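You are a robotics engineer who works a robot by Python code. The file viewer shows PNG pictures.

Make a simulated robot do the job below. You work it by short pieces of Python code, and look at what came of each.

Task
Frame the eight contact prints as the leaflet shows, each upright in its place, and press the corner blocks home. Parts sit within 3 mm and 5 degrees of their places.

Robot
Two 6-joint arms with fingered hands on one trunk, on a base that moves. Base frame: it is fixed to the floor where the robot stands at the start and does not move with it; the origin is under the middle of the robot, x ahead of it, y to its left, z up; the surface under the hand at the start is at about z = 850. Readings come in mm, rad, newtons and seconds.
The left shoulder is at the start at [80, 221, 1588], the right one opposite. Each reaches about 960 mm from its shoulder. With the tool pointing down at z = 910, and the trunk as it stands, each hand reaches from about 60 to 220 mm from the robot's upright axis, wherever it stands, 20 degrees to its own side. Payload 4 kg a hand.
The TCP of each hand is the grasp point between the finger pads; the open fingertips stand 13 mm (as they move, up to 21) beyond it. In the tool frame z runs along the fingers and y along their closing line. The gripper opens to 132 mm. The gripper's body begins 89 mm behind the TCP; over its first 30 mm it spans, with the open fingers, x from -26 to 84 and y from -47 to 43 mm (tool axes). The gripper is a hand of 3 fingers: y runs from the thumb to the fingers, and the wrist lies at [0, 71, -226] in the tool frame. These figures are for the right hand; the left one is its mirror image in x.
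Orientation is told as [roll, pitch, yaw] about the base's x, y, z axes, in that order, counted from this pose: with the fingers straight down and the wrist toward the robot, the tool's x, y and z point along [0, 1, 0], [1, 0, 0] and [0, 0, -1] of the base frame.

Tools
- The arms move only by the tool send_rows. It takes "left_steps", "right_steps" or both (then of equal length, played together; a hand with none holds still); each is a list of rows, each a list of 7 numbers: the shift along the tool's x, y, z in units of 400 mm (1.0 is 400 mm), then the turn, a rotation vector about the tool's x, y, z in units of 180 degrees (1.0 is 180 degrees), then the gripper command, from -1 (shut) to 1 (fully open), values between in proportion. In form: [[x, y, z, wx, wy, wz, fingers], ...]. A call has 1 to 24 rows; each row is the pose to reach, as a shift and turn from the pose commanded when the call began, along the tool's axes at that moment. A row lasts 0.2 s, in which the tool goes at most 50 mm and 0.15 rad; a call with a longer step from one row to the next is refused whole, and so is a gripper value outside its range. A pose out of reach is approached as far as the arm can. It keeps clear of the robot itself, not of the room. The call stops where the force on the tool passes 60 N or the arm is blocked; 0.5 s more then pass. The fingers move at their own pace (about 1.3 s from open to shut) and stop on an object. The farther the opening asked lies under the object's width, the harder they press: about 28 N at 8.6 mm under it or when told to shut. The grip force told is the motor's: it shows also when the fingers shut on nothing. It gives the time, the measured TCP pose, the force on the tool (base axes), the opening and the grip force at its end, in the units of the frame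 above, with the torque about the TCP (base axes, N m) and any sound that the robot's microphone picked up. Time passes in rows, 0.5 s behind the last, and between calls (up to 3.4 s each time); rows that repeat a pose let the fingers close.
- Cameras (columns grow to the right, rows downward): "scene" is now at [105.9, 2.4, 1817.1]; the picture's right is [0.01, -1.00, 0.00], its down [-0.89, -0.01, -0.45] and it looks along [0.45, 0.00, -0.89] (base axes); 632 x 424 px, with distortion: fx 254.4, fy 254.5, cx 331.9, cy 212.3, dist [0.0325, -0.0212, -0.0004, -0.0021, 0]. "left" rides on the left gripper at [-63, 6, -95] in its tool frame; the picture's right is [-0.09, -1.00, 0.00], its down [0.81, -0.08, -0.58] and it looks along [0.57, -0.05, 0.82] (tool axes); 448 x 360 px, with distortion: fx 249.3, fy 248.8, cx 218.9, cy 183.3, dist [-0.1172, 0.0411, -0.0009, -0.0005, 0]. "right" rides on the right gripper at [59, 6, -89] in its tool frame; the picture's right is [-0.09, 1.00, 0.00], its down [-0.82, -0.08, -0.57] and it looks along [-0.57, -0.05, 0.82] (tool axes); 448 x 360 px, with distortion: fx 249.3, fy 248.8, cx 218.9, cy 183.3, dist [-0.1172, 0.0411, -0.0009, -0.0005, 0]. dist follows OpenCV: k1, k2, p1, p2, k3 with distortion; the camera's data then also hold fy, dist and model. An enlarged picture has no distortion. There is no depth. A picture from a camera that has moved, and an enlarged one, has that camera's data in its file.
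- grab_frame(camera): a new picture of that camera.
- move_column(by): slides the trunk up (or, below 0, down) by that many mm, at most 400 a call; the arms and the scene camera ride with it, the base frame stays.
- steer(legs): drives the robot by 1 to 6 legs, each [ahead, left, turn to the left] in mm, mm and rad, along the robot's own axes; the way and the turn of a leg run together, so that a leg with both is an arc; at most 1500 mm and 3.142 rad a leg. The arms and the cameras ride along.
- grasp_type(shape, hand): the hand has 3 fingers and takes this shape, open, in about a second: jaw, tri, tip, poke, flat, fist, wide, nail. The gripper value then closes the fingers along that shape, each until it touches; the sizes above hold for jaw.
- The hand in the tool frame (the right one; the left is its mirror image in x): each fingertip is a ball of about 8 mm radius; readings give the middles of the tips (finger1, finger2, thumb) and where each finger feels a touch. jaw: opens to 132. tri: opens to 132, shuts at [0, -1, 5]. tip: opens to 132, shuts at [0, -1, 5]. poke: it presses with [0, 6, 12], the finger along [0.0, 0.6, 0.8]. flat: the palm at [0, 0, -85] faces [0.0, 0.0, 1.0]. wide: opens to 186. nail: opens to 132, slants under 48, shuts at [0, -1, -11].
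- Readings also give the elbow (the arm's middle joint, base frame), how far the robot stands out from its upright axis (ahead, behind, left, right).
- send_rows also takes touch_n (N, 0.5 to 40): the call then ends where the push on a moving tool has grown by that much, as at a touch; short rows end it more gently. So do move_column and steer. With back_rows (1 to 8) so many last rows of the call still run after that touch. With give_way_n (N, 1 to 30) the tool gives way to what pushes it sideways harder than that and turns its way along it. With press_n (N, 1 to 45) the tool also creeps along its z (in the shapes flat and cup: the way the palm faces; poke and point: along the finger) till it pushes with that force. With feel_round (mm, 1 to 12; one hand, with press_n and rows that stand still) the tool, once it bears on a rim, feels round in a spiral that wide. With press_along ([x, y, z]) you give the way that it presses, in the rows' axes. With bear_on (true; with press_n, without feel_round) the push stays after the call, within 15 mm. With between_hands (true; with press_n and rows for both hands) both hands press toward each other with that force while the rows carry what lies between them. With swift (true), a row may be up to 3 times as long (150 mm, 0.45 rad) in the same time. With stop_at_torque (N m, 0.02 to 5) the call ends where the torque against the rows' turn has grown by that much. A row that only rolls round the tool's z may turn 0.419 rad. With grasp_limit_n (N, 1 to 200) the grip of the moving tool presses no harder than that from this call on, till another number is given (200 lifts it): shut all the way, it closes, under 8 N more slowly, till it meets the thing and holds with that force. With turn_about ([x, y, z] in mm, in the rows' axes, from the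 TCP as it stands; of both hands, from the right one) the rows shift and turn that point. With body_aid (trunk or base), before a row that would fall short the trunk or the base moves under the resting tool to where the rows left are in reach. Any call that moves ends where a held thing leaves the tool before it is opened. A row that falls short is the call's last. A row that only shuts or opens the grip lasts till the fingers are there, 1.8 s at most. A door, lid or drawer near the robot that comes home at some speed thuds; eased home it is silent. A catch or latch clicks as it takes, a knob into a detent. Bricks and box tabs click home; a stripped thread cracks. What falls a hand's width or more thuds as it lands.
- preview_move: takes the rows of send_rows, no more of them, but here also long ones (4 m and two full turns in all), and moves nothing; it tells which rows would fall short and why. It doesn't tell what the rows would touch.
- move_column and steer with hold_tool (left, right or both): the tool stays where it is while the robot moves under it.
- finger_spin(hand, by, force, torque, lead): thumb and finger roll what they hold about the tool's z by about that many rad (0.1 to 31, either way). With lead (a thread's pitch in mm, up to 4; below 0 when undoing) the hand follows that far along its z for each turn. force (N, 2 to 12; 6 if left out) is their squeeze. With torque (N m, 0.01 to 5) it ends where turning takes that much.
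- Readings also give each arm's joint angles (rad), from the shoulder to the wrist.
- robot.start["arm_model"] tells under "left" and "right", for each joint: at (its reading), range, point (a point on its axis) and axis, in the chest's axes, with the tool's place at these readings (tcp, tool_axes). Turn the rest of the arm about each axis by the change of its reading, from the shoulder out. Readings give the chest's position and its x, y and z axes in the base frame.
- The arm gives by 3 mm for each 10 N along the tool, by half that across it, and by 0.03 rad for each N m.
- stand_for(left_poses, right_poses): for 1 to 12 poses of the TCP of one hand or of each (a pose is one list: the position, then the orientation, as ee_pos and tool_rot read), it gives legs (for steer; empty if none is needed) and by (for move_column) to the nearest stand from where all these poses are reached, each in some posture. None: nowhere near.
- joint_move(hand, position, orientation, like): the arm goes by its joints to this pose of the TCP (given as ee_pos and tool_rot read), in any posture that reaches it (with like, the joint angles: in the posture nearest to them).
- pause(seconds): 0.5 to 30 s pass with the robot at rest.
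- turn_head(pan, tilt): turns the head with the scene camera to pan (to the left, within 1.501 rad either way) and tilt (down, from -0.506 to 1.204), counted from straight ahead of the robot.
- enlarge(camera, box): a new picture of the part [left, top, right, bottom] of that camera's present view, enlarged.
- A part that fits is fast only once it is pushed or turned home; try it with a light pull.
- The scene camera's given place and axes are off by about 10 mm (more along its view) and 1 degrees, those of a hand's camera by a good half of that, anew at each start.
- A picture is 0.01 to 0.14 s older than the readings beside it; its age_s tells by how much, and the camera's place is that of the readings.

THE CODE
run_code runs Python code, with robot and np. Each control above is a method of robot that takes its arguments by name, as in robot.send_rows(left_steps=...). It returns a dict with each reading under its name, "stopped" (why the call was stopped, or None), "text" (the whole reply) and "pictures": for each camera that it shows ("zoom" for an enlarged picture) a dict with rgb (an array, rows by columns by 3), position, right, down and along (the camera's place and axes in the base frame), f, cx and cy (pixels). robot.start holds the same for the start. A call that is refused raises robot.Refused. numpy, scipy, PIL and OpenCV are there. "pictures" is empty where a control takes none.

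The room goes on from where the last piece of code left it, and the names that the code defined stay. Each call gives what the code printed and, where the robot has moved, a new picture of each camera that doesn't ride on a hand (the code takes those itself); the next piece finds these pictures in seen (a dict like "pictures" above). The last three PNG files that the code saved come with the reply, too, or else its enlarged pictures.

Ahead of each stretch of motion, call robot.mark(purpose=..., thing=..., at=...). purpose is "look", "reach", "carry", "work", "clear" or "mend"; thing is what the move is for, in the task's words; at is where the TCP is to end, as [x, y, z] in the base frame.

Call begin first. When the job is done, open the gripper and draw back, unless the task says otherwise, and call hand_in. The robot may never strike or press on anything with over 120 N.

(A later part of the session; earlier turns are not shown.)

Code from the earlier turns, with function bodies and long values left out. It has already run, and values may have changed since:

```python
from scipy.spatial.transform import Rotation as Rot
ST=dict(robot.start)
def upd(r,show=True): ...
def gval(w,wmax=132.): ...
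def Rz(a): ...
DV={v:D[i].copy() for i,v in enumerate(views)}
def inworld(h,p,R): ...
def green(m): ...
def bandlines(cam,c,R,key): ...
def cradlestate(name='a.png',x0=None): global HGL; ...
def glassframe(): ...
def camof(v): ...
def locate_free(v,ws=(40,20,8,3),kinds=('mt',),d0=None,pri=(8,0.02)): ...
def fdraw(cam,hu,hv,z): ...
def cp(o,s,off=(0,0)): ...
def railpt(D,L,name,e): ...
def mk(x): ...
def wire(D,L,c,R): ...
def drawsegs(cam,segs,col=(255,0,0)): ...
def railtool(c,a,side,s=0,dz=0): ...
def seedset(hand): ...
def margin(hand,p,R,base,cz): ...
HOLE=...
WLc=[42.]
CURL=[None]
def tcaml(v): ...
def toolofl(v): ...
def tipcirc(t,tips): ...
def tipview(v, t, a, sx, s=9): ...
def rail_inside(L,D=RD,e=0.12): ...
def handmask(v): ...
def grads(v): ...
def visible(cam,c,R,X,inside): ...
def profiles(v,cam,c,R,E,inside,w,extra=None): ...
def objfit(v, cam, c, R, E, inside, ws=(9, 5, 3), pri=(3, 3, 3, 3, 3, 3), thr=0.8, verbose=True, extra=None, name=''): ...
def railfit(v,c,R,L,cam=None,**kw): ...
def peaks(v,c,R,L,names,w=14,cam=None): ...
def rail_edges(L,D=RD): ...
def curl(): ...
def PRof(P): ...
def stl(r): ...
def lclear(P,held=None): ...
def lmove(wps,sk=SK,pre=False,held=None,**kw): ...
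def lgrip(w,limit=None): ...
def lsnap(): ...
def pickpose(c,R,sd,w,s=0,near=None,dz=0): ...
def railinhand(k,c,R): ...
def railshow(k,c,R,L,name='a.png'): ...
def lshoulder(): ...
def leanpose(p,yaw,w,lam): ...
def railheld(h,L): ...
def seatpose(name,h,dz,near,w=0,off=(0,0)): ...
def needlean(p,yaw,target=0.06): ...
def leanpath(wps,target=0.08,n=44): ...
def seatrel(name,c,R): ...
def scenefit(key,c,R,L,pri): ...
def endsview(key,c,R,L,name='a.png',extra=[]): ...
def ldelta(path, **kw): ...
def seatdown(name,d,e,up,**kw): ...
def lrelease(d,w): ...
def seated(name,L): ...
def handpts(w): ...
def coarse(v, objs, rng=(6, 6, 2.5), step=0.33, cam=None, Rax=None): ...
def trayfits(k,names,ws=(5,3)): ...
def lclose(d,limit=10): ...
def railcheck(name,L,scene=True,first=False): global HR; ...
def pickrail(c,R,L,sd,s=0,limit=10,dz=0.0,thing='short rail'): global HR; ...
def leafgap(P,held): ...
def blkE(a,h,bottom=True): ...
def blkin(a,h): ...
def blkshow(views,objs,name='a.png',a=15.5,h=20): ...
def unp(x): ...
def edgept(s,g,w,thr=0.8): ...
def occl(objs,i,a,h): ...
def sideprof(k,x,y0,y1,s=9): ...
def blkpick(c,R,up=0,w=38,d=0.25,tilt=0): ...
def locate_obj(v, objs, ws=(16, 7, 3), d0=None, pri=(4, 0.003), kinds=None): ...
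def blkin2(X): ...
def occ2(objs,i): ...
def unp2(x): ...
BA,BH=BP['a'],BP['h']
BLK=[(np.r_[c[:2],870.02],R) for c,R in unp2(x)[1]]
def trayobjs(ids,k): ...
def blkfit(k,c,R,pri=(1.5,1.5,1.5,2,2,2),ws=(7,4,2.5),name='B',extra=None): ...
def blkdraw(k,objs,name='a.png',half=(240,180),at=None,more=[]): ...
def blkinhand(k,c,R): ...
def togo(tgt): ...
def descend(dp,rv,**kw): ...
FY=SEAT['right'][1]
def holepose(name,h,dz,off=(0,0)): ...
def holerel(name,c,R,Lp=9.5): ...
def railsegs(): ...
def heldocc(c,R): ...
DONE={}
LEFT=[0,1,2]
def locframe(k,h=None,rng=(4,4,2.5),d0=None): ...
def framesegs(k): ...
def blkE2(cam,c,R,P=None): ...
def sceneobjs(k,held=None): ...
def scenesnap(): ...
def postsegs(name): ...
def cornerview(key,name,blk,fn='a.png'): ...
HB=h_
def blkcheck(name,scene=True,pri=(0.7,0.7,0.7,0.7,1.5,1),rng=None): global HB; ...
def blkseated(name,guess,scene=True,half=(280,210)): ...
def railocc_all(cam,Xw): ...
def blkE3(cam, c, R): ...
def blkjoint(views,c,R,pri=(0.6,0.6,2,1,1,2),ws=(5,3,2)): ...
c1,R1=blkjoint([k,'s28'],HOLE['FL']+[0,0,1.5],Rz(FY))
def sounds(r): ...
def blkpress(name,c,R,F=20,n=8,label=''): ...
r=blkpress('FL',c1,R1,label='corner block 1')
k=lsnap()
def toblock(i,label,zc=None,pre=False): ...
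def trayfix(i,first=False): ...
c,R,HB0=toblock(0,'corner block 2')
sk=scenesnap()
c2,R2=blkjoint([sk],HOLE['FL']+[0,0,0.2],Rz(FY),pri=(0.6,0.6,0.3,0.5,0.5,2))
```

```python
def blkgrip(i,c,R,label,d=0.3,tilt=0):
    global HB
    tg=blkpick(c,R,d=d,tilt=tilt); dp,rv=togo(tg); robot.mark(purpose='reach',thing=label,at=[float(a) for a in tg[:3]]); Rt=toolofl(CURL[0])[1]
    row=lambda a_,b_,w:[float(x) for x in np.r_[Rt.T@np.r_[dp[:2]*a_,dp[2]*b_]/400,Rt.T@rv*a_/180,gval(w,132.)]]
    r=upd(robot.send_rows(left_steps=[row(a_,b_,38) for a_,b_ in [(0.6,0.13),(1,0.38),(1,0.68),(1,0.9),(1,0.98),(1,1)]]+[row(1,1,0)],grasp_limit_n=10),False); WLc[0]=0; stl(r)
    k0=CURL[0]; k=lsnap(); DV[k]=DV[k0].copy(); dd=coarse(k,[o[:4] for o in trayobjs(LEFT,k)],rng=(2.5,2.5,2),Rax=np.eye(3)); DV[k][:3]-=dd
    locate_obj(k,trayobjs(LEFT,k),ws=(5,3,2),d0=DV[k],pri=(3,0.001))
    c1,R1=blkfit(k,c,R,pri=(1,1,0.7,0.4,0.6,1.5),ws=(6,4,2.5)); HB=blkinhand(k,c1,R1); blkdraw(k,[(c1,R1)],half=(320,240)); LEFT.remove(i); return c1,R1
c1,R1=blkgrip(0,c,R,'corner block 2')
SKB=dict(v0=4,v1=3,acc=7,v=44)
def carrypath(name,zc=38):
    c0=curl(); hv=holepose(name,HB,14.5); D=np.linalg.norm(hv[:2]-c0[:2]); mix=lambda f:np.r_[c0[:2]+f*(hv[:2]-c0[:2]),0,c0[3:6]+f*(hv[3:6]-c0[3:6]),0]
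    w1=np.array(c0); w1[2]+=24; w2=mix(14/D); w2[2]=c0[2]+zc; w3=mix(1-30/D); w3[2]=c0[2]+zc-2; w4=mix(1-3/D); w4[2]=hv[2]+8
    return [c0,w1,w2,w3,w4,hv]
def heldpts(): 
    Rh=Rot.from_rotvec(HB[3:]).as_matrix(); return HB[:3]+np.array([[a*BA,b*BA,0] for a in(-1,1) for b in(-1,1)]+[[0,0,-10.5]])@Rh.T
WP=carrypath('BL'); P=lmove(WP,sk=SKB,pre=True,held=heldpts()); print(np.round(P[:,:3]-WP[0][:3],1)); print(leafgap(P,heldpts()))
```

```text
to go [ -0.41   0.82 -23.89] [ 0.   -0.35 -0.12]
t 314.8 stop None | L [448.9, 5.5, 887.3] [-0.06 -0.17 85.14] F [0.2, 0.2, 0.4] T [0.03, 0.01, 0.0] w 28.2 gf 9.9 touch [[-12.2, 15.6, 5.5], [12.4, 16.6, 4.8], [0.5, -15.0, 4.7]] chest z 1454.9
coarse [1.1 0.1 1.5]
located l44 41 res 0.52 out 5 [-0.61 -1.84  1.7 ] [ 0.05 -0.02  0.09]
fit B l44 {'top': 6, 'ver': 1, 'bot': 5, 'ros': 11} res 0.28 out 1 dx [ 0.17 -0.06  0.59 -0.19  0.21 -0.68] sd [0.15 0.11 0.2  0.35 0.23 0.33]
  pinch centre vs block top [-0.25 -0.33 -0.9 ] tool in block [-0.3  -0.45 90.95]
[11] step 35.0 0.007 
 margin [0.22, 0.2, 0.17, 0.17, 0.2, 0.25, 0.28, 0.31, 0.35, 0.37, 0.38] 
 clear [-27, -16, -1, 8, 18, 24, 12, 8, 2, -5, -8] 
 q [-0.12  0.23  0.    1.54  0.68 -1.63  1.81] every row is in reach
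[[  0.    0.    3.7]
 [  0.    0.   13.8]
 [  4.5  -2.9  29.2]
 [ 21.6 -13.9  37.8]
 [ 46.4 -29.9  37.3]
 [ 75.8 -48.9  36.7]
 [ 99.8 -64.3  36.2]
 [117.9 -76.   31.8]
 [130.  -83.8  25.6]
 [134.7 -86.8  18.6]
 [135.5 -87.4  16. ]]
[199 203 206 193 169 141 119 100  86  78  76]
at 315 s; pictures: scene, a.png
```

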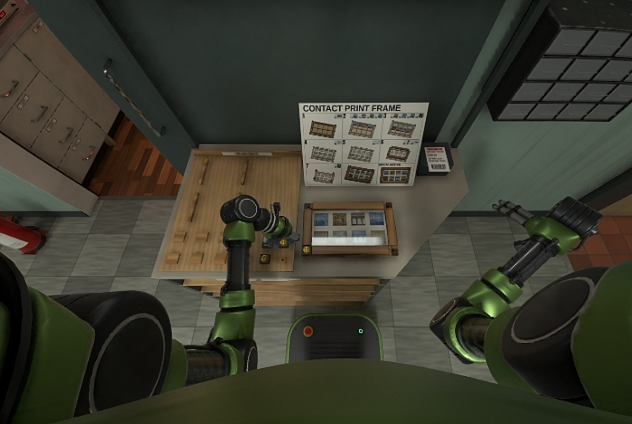

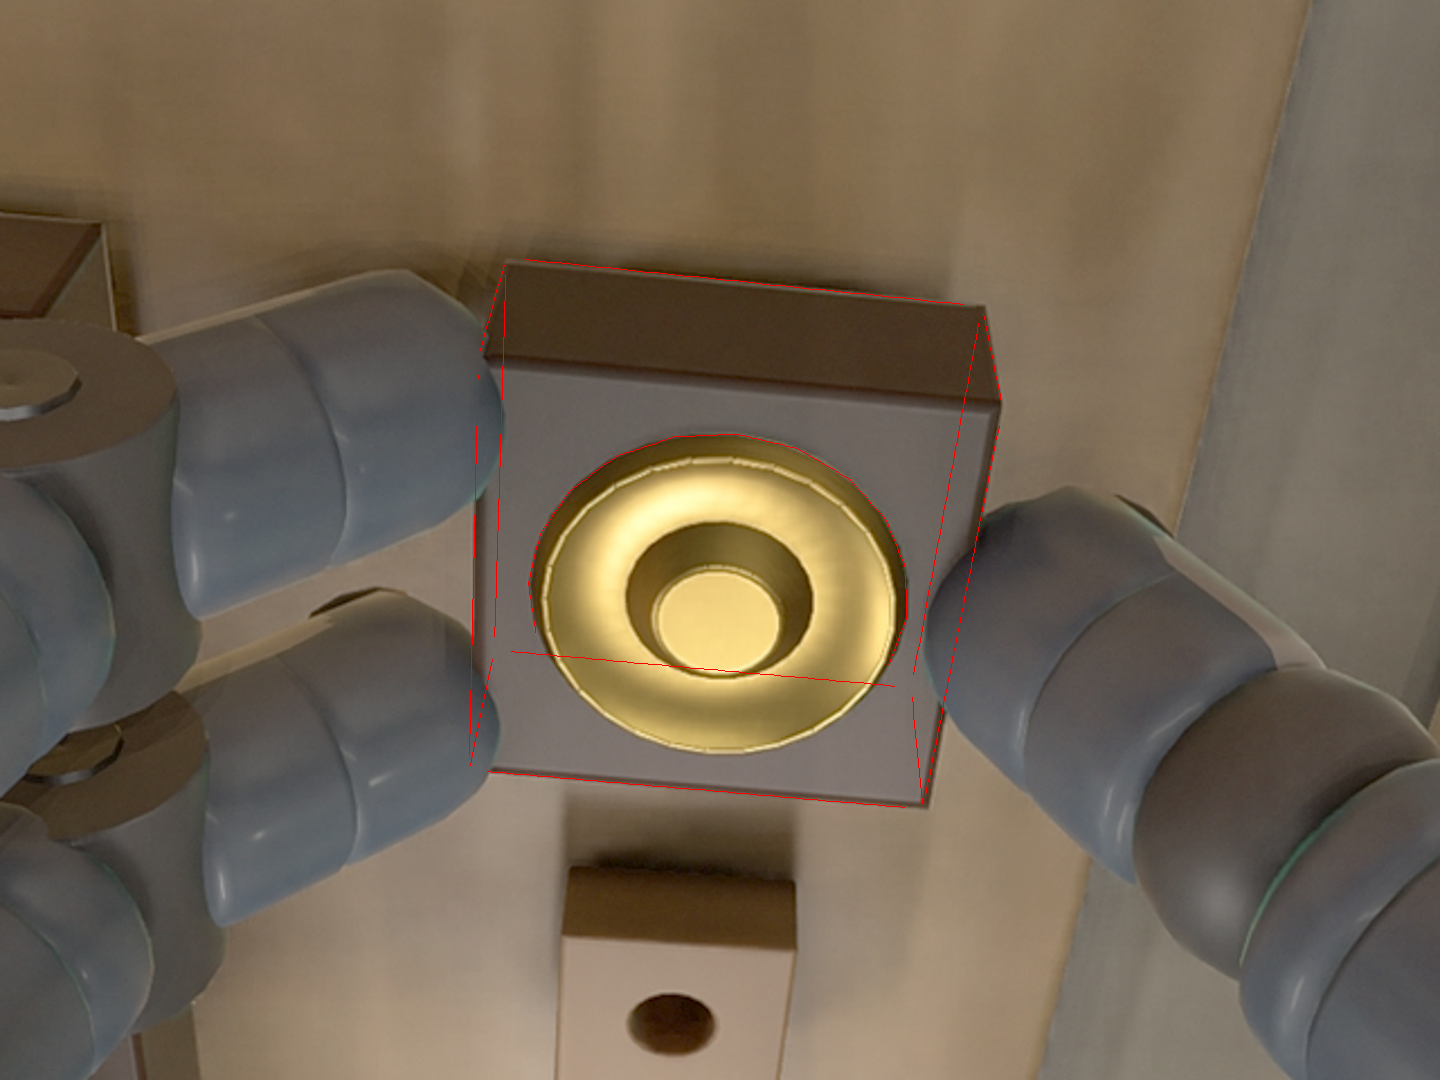

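```python
def blkcarry(name,label,WP):
    global HB
    robot.mark(purpose='carry',thing=label,at=[float(a) for a in WP[-1][:3]]); lmove(WP,sk=SKB)
    k=lsnap(); locframe(k,HB,rng=(4,4,3),d0=[0,-1.3,1.8,0,0,0])
    c,R=blkfit(k,*inworld(HB,*toolofl(k)),pri=(1,1,0.7,0.6,1.2,1),extra=railocc_all); d,e=holerel(name,c,R); HB=blkinhand(k,c,R)
    blkdraw(k,[(c,R)],'b.png',half=(480,360),more=framesegs(k)); sk=scenesnap(); cornerview(sk,name,(c,R)); return c,R,d,e
c1,R1,d,e=blkcarry('BL','corner block 2 to the back left corner',WP)
```

```text
t 317.5 stop None | L [583.7, -81.1, 902.5] [-0.29 -0.11 86.86] F [0.5, -0.2, -0.6] T [-0.01, -0.03, -0.02] w 28.0 gf 9.4 touch [[-11.6, 16.0, 5.1], [11.3, 16.0, 4.2], [0.9, -15.4, 3.2]] chest z 1456.7
coarse [ 0.3 -0.4  0. ]
located l45 48 res 0.43 out 4 [-0.12 -1.18  1.74] [ 0.03  0.08 -0.02]
fit B l45 {'top': 5, 'ver': 1, 'bot': 5, 'ros': 10} res 0.38 out 1 dx [-0.06 -0.08 -0.21  0.13  0.44  0.17] sd [0.14 0.15 0.2  0.49 0.24 0.36]
  vs hole BL: u -0.92 v -0.57 up 13.85 | peg tip u -1.00 v -0.61 | tilt -0.25 0.47 yaw -0.14
  pinch centre vs block top [-0.29 -0.22 -0.69] tool in block [-0.74 -0.31 90.78]
located s31 16 res 0.31 out 2 [-0.75 -2.07 -0.44] [0.2  0.   0.06]
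at 318 s; pictures: scene, b.png, a.png
```

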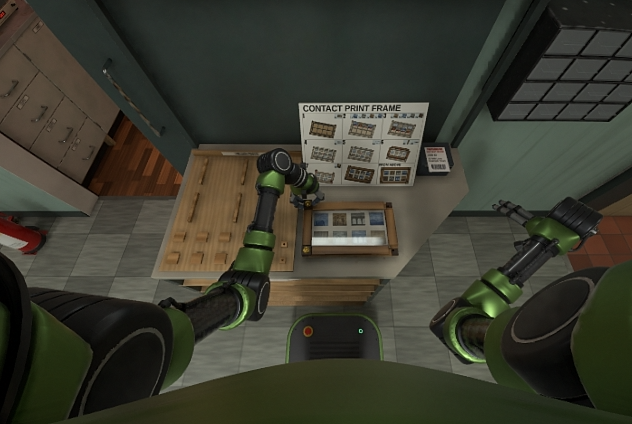

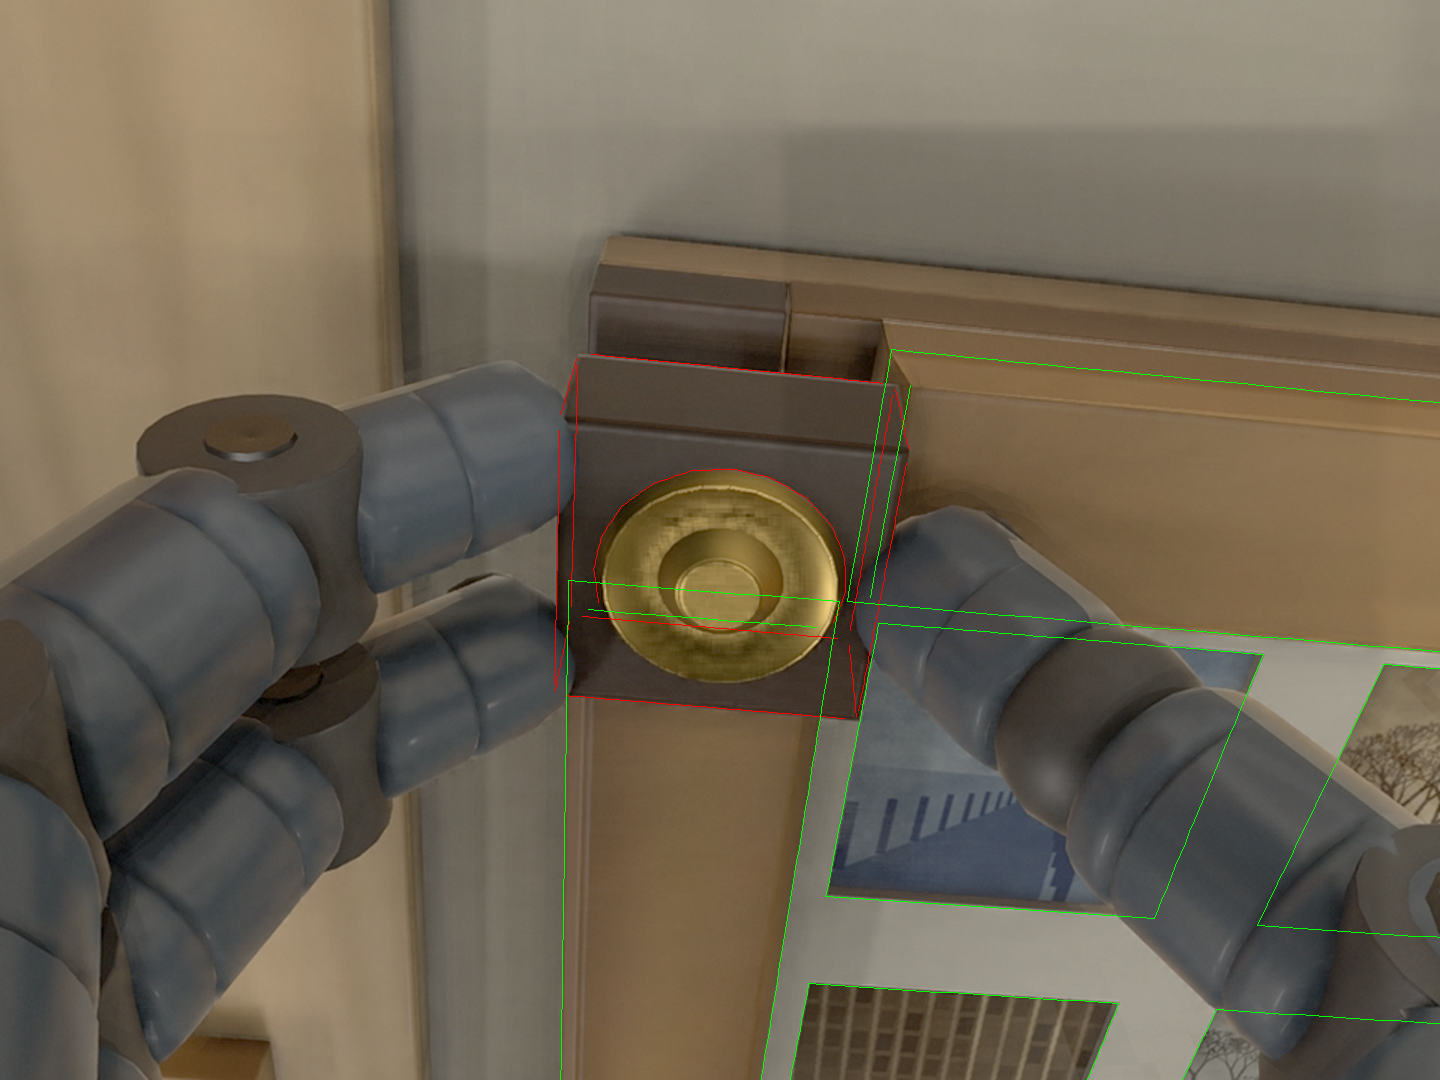

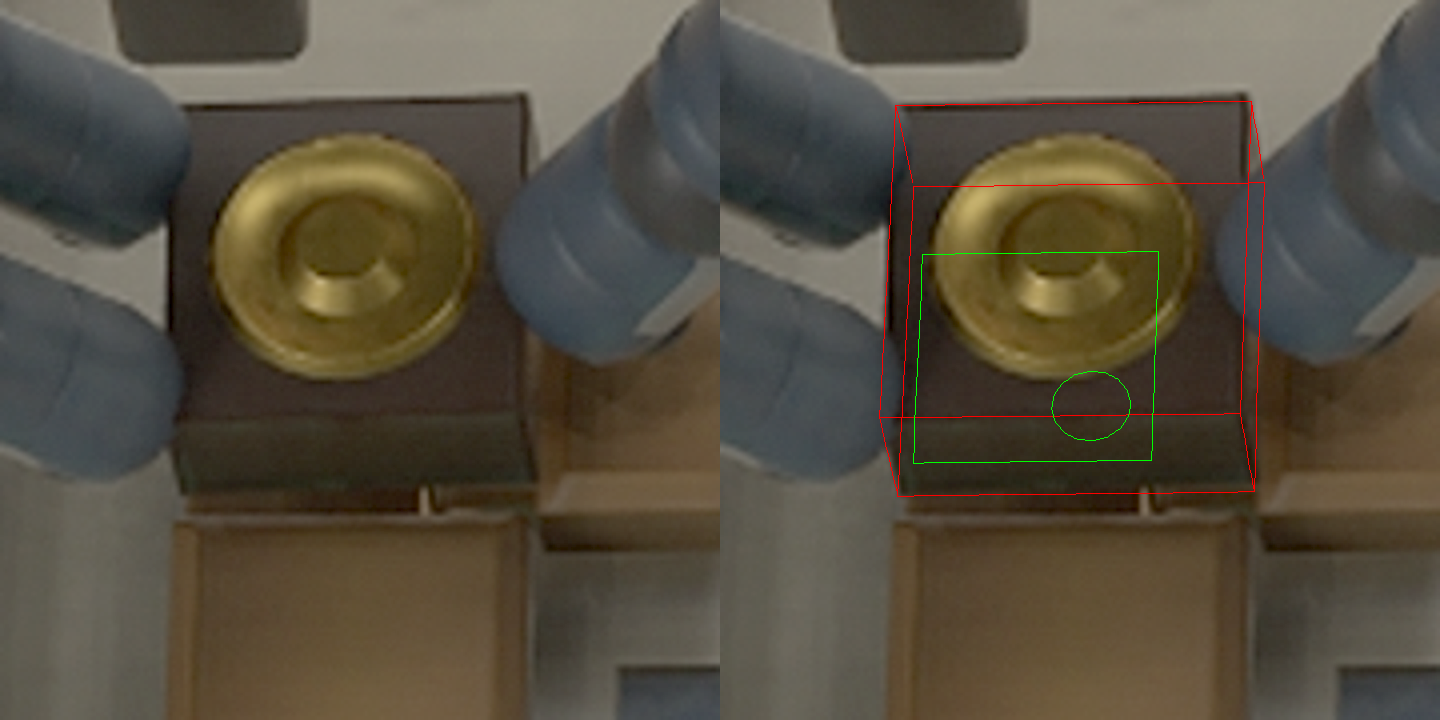

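```python
def blklower(name,du,dv,dz,rv=(0,0,0)):
    lat=Rz(FY)@[du,dv,0]; rv=Rz(FY)@np.array(rv,float)
    r=ldelta([(lat*a_+[0,0,-dz*b_],rv*a_) for a_,b_ in [(0.6,0.12),(1,0.3),(1,0.52),(1,0.72),(1,0.88),(1,1)]],touch_n=2.5)
    global HB
    k0=CURL[0]; k=lsnap(); locframe(k,HB,rng=(2,2,1.5),d0=DV[k0]); c,R=blkfit(k,*inworld(HB,*toolofl(k)),pri=(0.7,0.7,0.7,0.5,1,1),extra=railocc_all); d,e=holerel(name,c,R); HB=blkinhand(k,c,R)
    blkdraw(k,[(c,R)],'b.png',half=(280,210),more=framesegs(k)); sk=scenesnap(); cornerview(sk,name,(c,R)); c2,R2=blkjoint([k,sk],c,R,pri=(0.6,0.6,0.6,0.5,0.5,1)); holerel(name,c2,R2); return c2,R2
c1,R1=blklower('BL',0.85,0.7,6.5)
```

```text
t 319.1 stop None | L [586.1, -81.8, 897.2] [-0.34 -0.11 86.86] F [-0.4, -0.1, 1.1] T [-0.02, -0.01, 0.0] w 27.1 gf 10.3 touch [[-11.2, 15.9, 5.1], [11.5, 16.0, 4.5], [0.2, -15.1, 4.4]] chest z 1456.7
coarse [-0.7  0.3  0. ]
located l46 43 res 0.45 out 0 [ 0.61 -1.71  1.49] [ 0.03  0.13 -0.09]
fit B l46 {'ver': 2, 'top': 6, 'bot': 5, 'ros': 9} res 0.18 out 0 dx [ 0.14 -0.69 -0.03  0.04 -0.21  0.27] sd [0.12 0.12 0.17 0.4  0.22 0.32]
  vs hole BL: u 0.56 v -0.58 up 8.24 | peg tip u 0.53 v -0.61 | tilt -0.17 0.23 yaw 0.08
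  pinch centre vs block top [-0.38  0.48 -0.66] tool in block [-0.52 -0.27 90.51]
located s32 16 res 0.32 out 2 [-0.85 -2.19 -0.49] [ 0.2  -0.    0.06]
joint {'l46': 22, 's32': 23} res 0.29 out 1 sd [0.06 0.09 0.07 0.31 0.19 0.24]
  vs hole BL: u 0.58 v -0.64 up 8.25 | peg tip u 0.56 v -0.71 | tilt -0.38 0.16 yaw 0.26
at 319 s; pictures: scene, b.png, a.png
```

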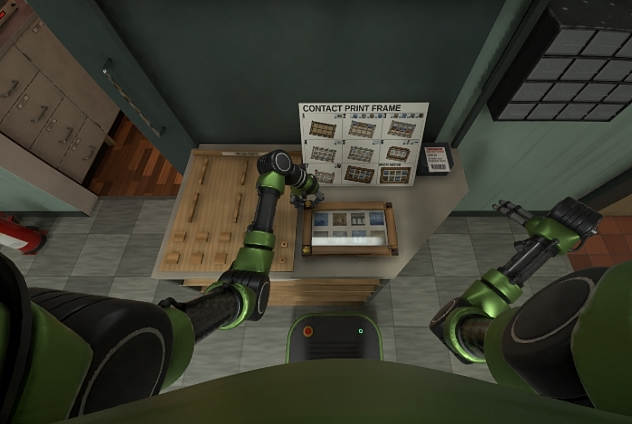

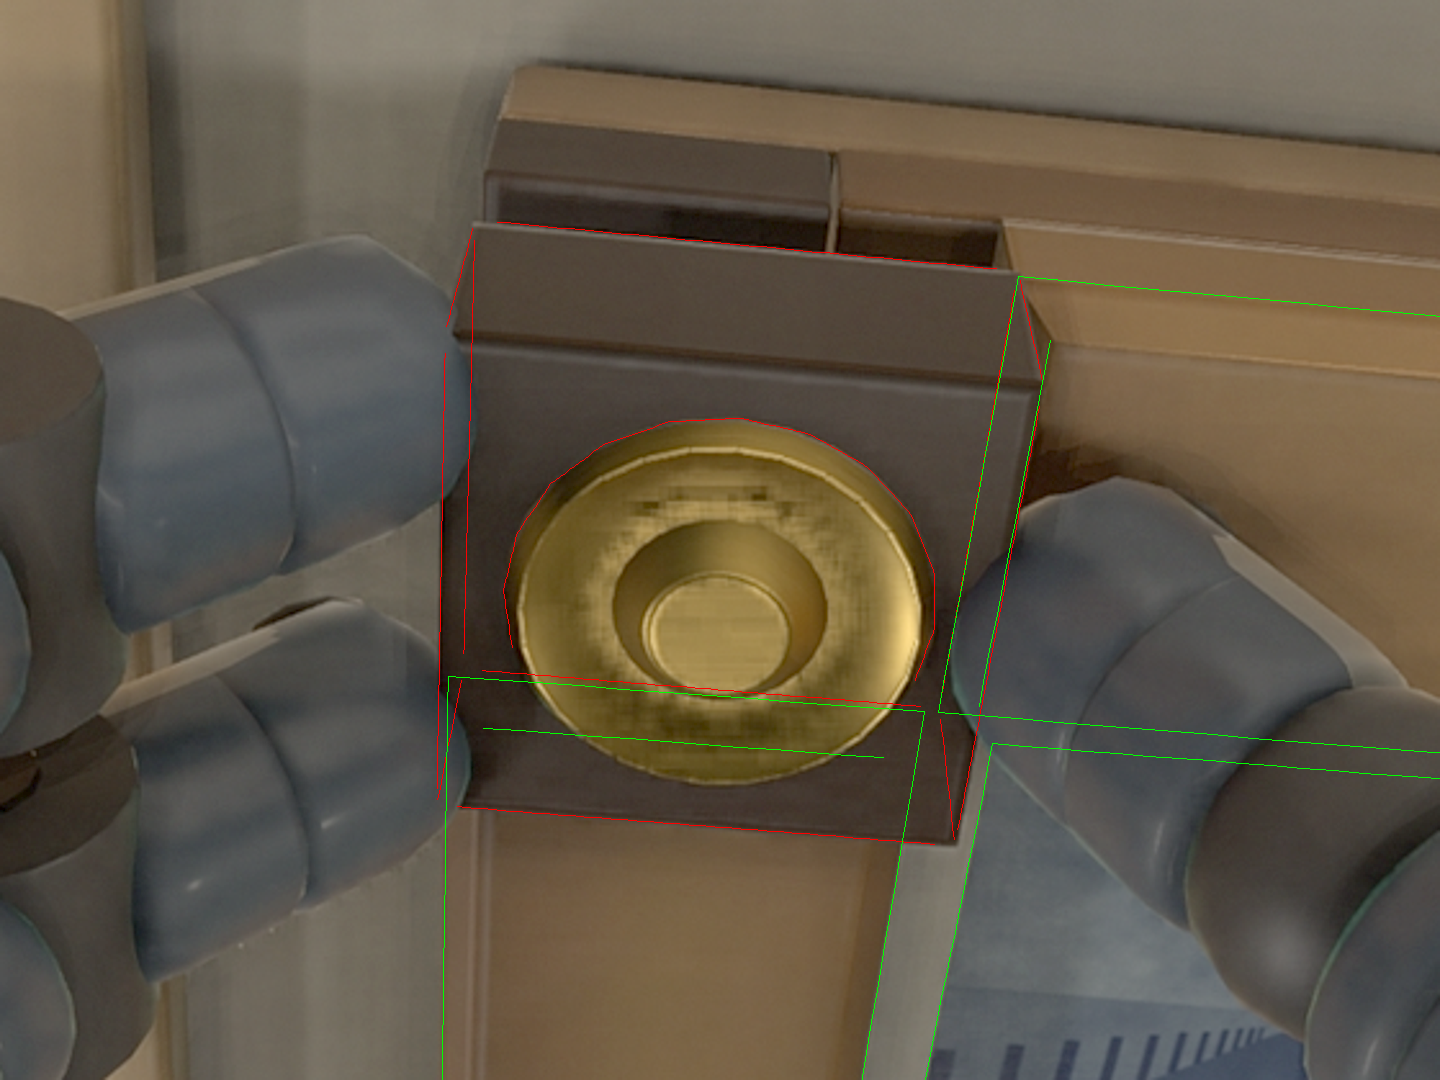

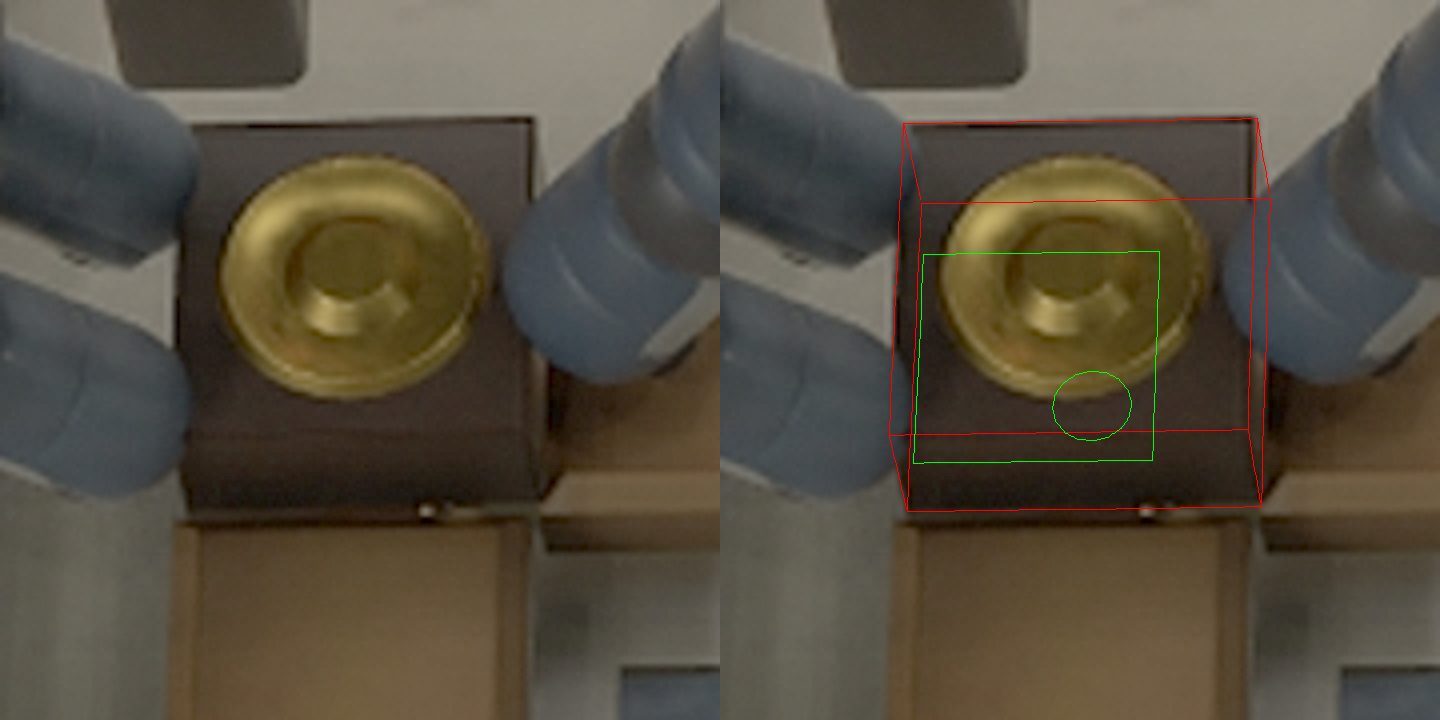

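```python
def blknudge(name,du,dv,dz):
    global HB
    lat=Rz(FY)@[du,dv,0]; r=ldelta([(lat+[0,0,-dz*b_],[0,0,0]) for b_ in (0.2,1)],touch_n=3)
    k0=CURL[0]; k=lsnap(); locframe(k,HB,rng=(1.5,1.5,1.5),d0=DV[k0]); c,R=blkfit(k,*inworld(HB,*toolofl(k)),pri=(0.7,0.7,0.7,0.5,1,1),extra=railocc_all); d,e=holerel(name,c,R); HB=blkinhand(k,c,R)
    sk=scenesnap(); cornerview(sk,name,(c,R)); c2,R2=blkjoint([k,sk],c,R,pri=(0.6,0.6,0.6,0.5,0.5,1)); holerel(name,c2,R2); return c2,R2
c1,R1=blknudge('BL',-0.5,0.65,1.0)
```

```text
t 319.8 stop None | L [586.0, -81.5, 896.9] [-0.34 -0.11 86.86] F [0.1, 0.1, 2.2] T [-0.03, 0.05, -0.04] w 27.1 gf 10.1 touch [[-10.9, 14.6, 4.1], [12.1, 16.1, 5.2], [0.1, -16.1, 3.4]] chest z 1456.7
coarse [-0.2 -0.2  0. ]
located l47 45 res 0.45 out 1 [ 0.53 -1.61  1.34] [-0.    0.13 -0.07]
fit B l47 {'ver': 2, 'top': 6, 'bot': 5, 'ros': 9} res 0.23 out 0 dx [-0.02 -0.08  0.14 -0.07 -0.03  0.03] sd [0.12 0.12 0.17 0.4  0.22 0.32]
  vs hole BL: u 0.33 v -0.48 up 7.94 | peg tip u 0.30 v -0.53 | tilt -0.28 0.21 yaw 0.13
  pinch centre vs block top [-0.35  0.54 -0.8 ] tool in block [-0.49 -0.34 90.48]
located s33 16 res 0.28 out 2 [-0.55 -2.17 -0.45] [0.21 0.01 0.06]
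joint {'l47': 22, 's33': 23} res 0.41 out 1 sd [0.06 0.09 0.07 0.31 0.19 0.24]
  vs hole BL: u 0.40 v -0.57 up 8.02 | peg tip u 0.38 v -0.67 | tilt -0.60 0.10 yaw 0.36
at 320 s; pictures: scene, a.png
```

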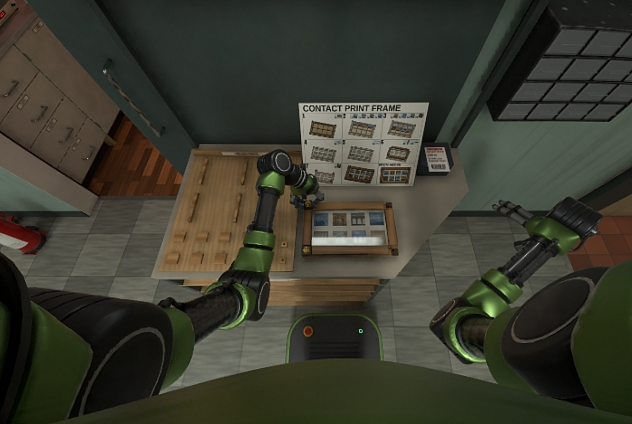

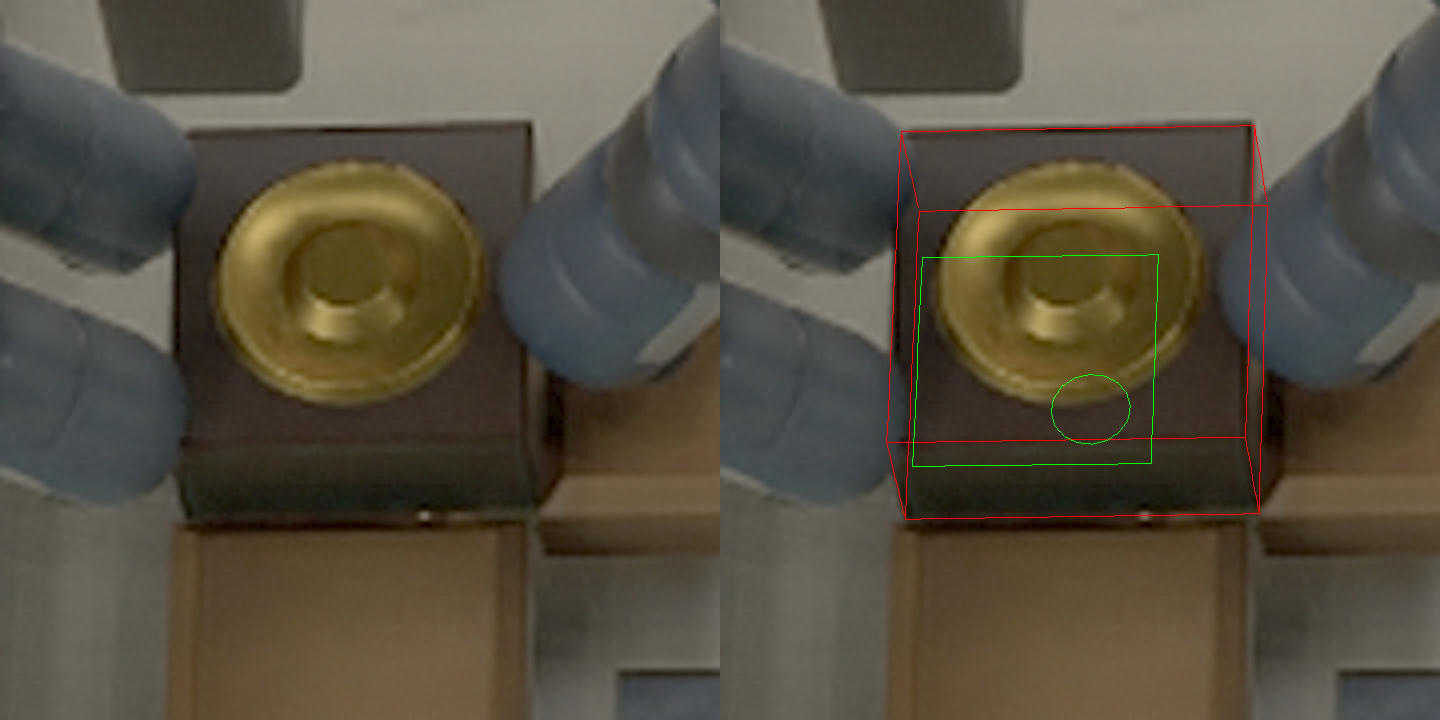

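```python
c1,R1=blknudge('BL',-0.45,0.7,0.0)
```

```text
t 320.8 stop stopped in row 2 (left hand): the force on the tool changed by as much as was asked; the commanded pose now lies on the row's line, as far along as the tool got | L [586.2, -80.2, 896.8] [-0.34  0.   86.75] F [1.0, -0.9, 0.2] T [-0.02, 0.0, -0.03] w 27.3 gf 10.2 touch [[-12.2, 15.4, 4.3], [11.5, 15.7, 5.7], [0.6, -15.8, 4.6]] chest z 1456.6
    ["stopped in row 2 (left hand): the force on the tool changed by as much as was asked; the commanded pose now lies on the row's line, as far along as the tool got"]
coarse [0.2 0.2 0. ]
located l48 45 res 0.44 out 2 [ 0.14 -2.03  1.36] [ 0.01  0.07 -0.07]
fit B l48 {'ver': 2, 'top': 6, 'bot': 5, 'ros': 9} res 0.21 out 0 dx [ 0.17 -0.26 -0.33 -0.05 -0.64  0.11] sd [0.12 0.12 0.17 0.4  0.22 0.32]
  vs hole BL: u -0.21 v 0.13 up 6.87 | peg tip u -0.14 v 0.06 | tilt -0.41 -0.41 yaw 0.26
  pinch centre vs block top [-0.36  0.79 -0.47] tool in block [ 0.14 -0.4  90.36]
located s34 16 res 0.27 out 2 [-0.7  -2.   -0.55] [0.19 0.   0.06]
joint {'l48': 22, 's34': 22} res 0.55 out 1 sd [0.06 0.09 0.08 0.31 0.19 0.25]
  vs hole BL: u -0.06 v 0.11 up 7.08 | peg tip u 0.04 v 0.01 | tilt -0.57 -0.55 yaw 0.35
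at 321 s; pictures: scene, a.png
```

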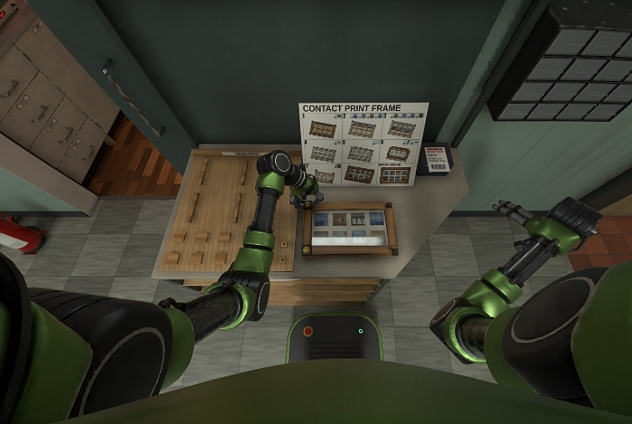

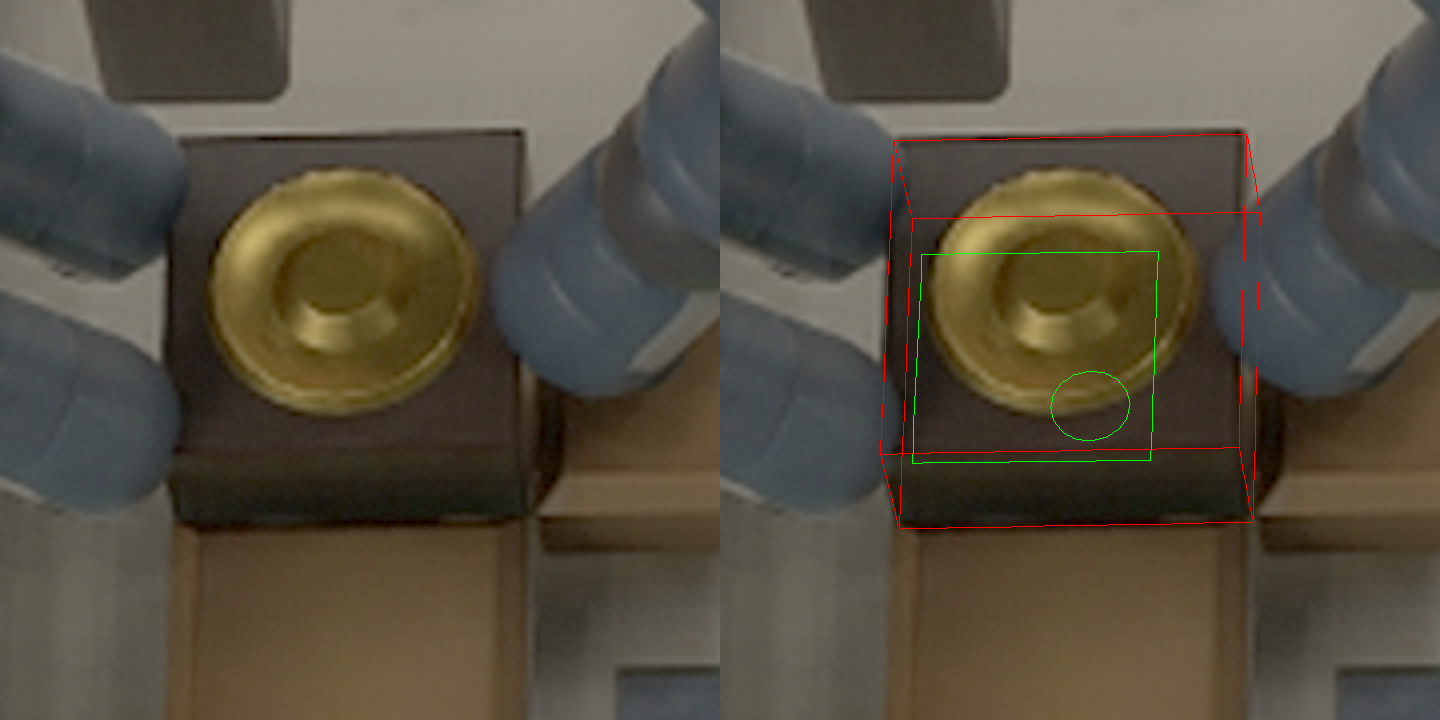

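```python
def blkdrop(name):
    lgrip(35); k0=CURL[0]; k=lsnap(); DV[k]=DV[k0].copy(); g=(HOLE[name]+[0,0,1.2],Rz(FY))
    locate_obj(k,sceneobjs(k,g),ws=(6,4,2.5,2),d0=DV[k],pri=(2,0.002)); sk=scenesnap()
    c,R=blkjoint([k,sk],*g); holerel(name,c,R); blkinhand(k,c,R); blkdraw(k,[(c,R)],'b.png',half=(280,210),more=framesegs(k)); cornerview(sk,name,(c,R)); return c,R
c1,R1=blkdrop('BL')
```

```text
t 321.8 stop None | L [586.2, -80.5, 896.9] [-0.34 -0.06 86.97] F [-0.2, 1.0, 0.6] T [-0.03, 0.03, 0.03] w 33.6 gf 0.1 touch [None, None, [3.4, -28.0, 15.1]] chest z 1456.7
located l49 49 res 0.38 out 2 [ 0.19 -1.97  1.43] [ 0.05  0.09 -0.07]
located s35 17 res 0.38 out 0 [-2.44 -3.42 -0.6 ] [ 0.29 -0.1   0.07]
joint {'l49': 30, 's35': 20} res 0.55 out 2 sd [0.07 0.1  0.08 0.4  0.22 0.21]
  vs hole BL: u 0.24 v -0.00 up 1.13 | peg tip u 0.24 v -0.01 | tilt -0.06 -0.01 yaw 0.96
  pinch centre vs block top [-0.78  0.73  5.41] tool in block [-0.27 -0.13 89.65]
at 322 s; pictures: scene, b.png, a.png
```

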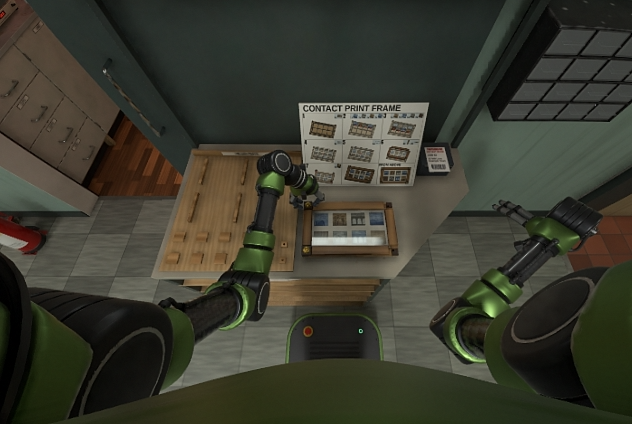

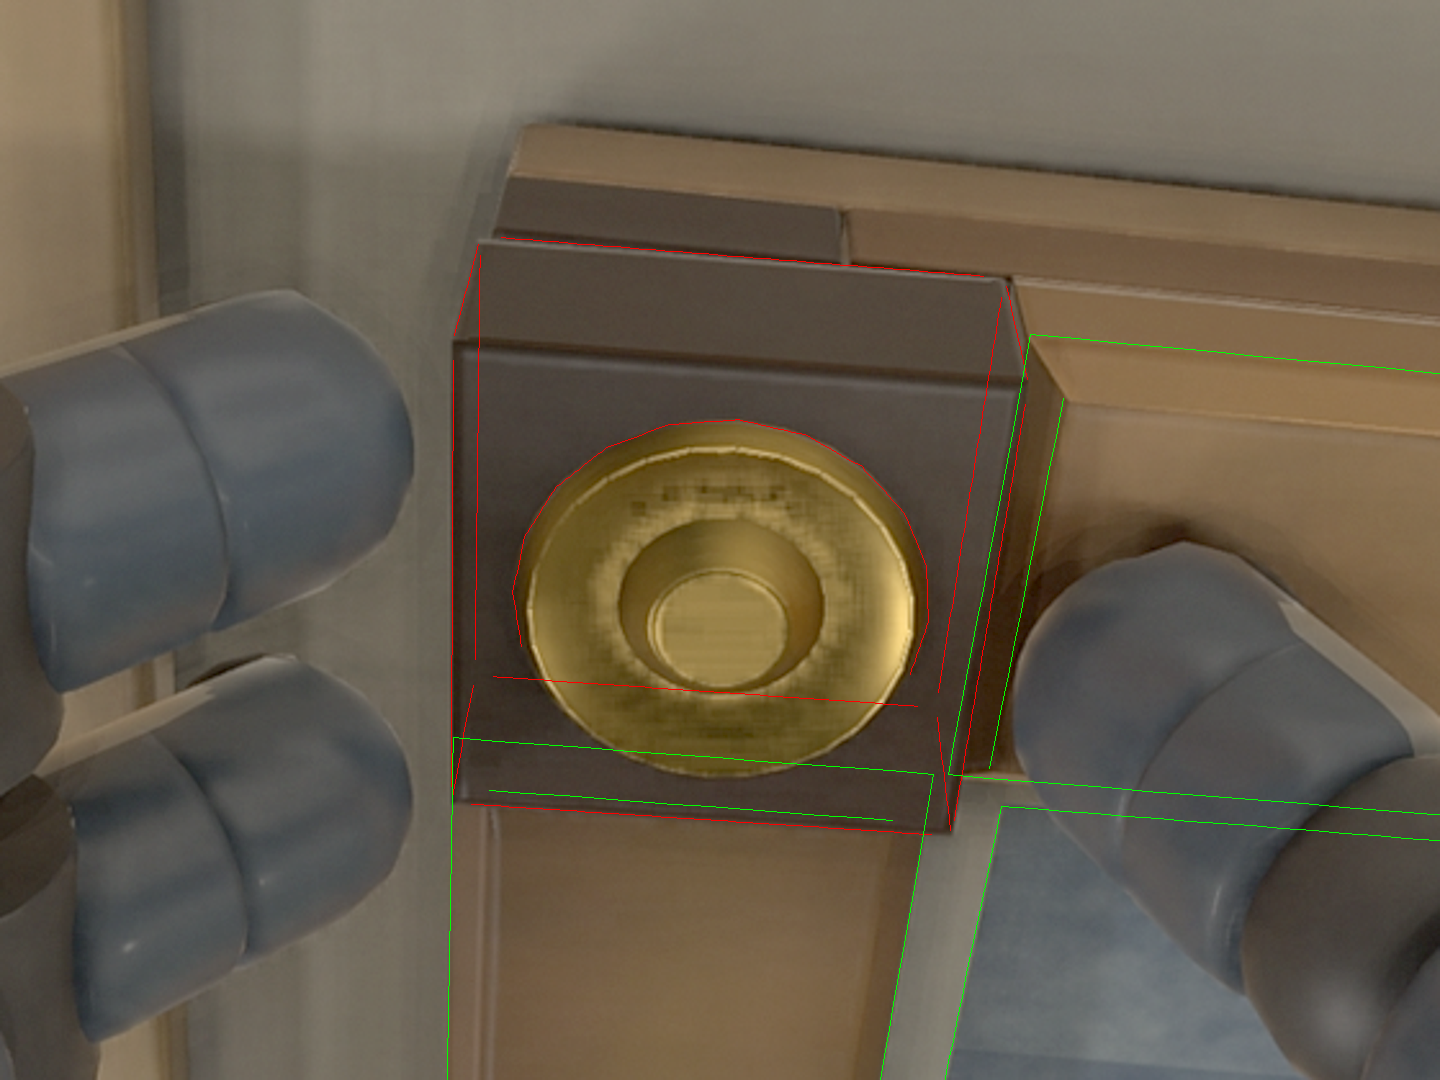

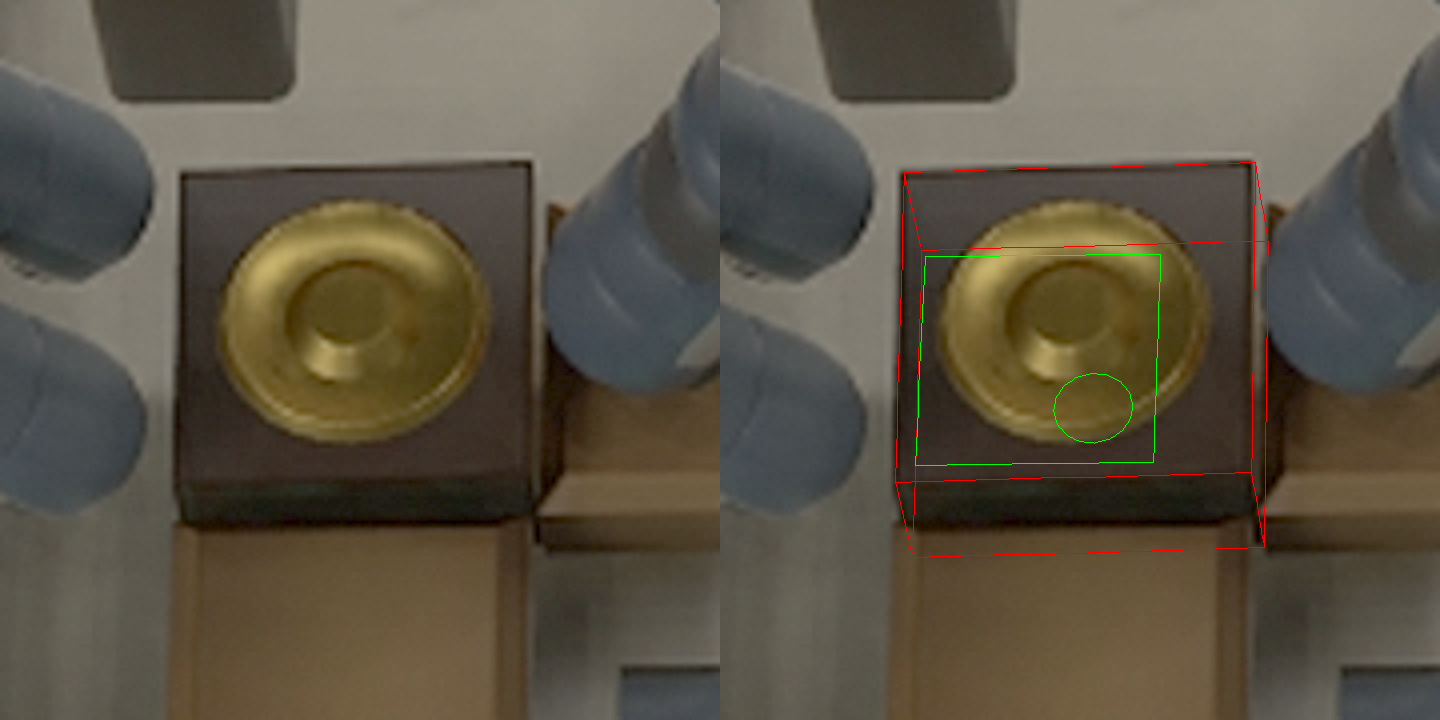

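```python
r=blkpress('BL',c1,R1,label='corner block 2')
k0=CURL[0]; k=lsnap(); locframe(k,None,rng=(2,2,2),d0=DV[k0]); blkdraw(k,[(HOLE['BL'],Rz(FY))],'b.png',half=(280,210),more=framesegs(k))
toblock(1,'corner block 3',pre=True)
```

```text
t 324.1 stop None | L [585.8, -80.9, 907.6] [-0.34 -0.06 86.97] F [-0.8, -0.3, -0.3] T [0.01, -0.02, 0.02] w 0.2 gf 28.5 touch None chest z 1456.7
[[-11.7, 1.3, 3.0], [12.0, 0.6, 2.9], [0.2, 0.5, 1.0]]
t 325.8 stop None | L [586.4, -80.3, 896.2] [-0.63  0.   86.8 ] F [-4.6, 4.8, 20.0] T [0.01, 0.09, -0.03] w 0.2 gf 28.1 touch None chest z 1456.9
    ['heard: snap']
[[-12.4, 0.5, 1.8], [11.9, -0.2, 2.0], [0.5, 0.5, 0.4]] ['heard: snap']
coarse [ 0.6  1.  -1.5]
located l50 46 res 0.48 out 2 [-0.67 -2.82  2.79] [-0.05  0.02 -0.06]
[10] step 38.6 0.005 
 margin [0.39, 0.36, 0.31, 0.25, 0.2, 0.14, 0.1, 0.08, 0.07, 0.07] 
 clear [2, 15, 22, 27, 30, 30, 18, 14, 11, 10] 
 q [ 0.23 -0.11  0.    1.96  0.73 -1.94  1.58] every row is in reach
[[587. -79. 900.   0.]
 [584. -77. 913.   2.]
 [570. -61. 920.  13.]
 [549. -39. 925.  24.]
 [523. -10. 925.  30.]
 [498.  17. 925.  34.]
 [479.  38. 923.  37.]
 [465.  52. 919.  38.]
 [458.  60. 916.  38.]
 [455.  63. 915.  38.]]
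at 326 s; pictures: scene, b.png
```

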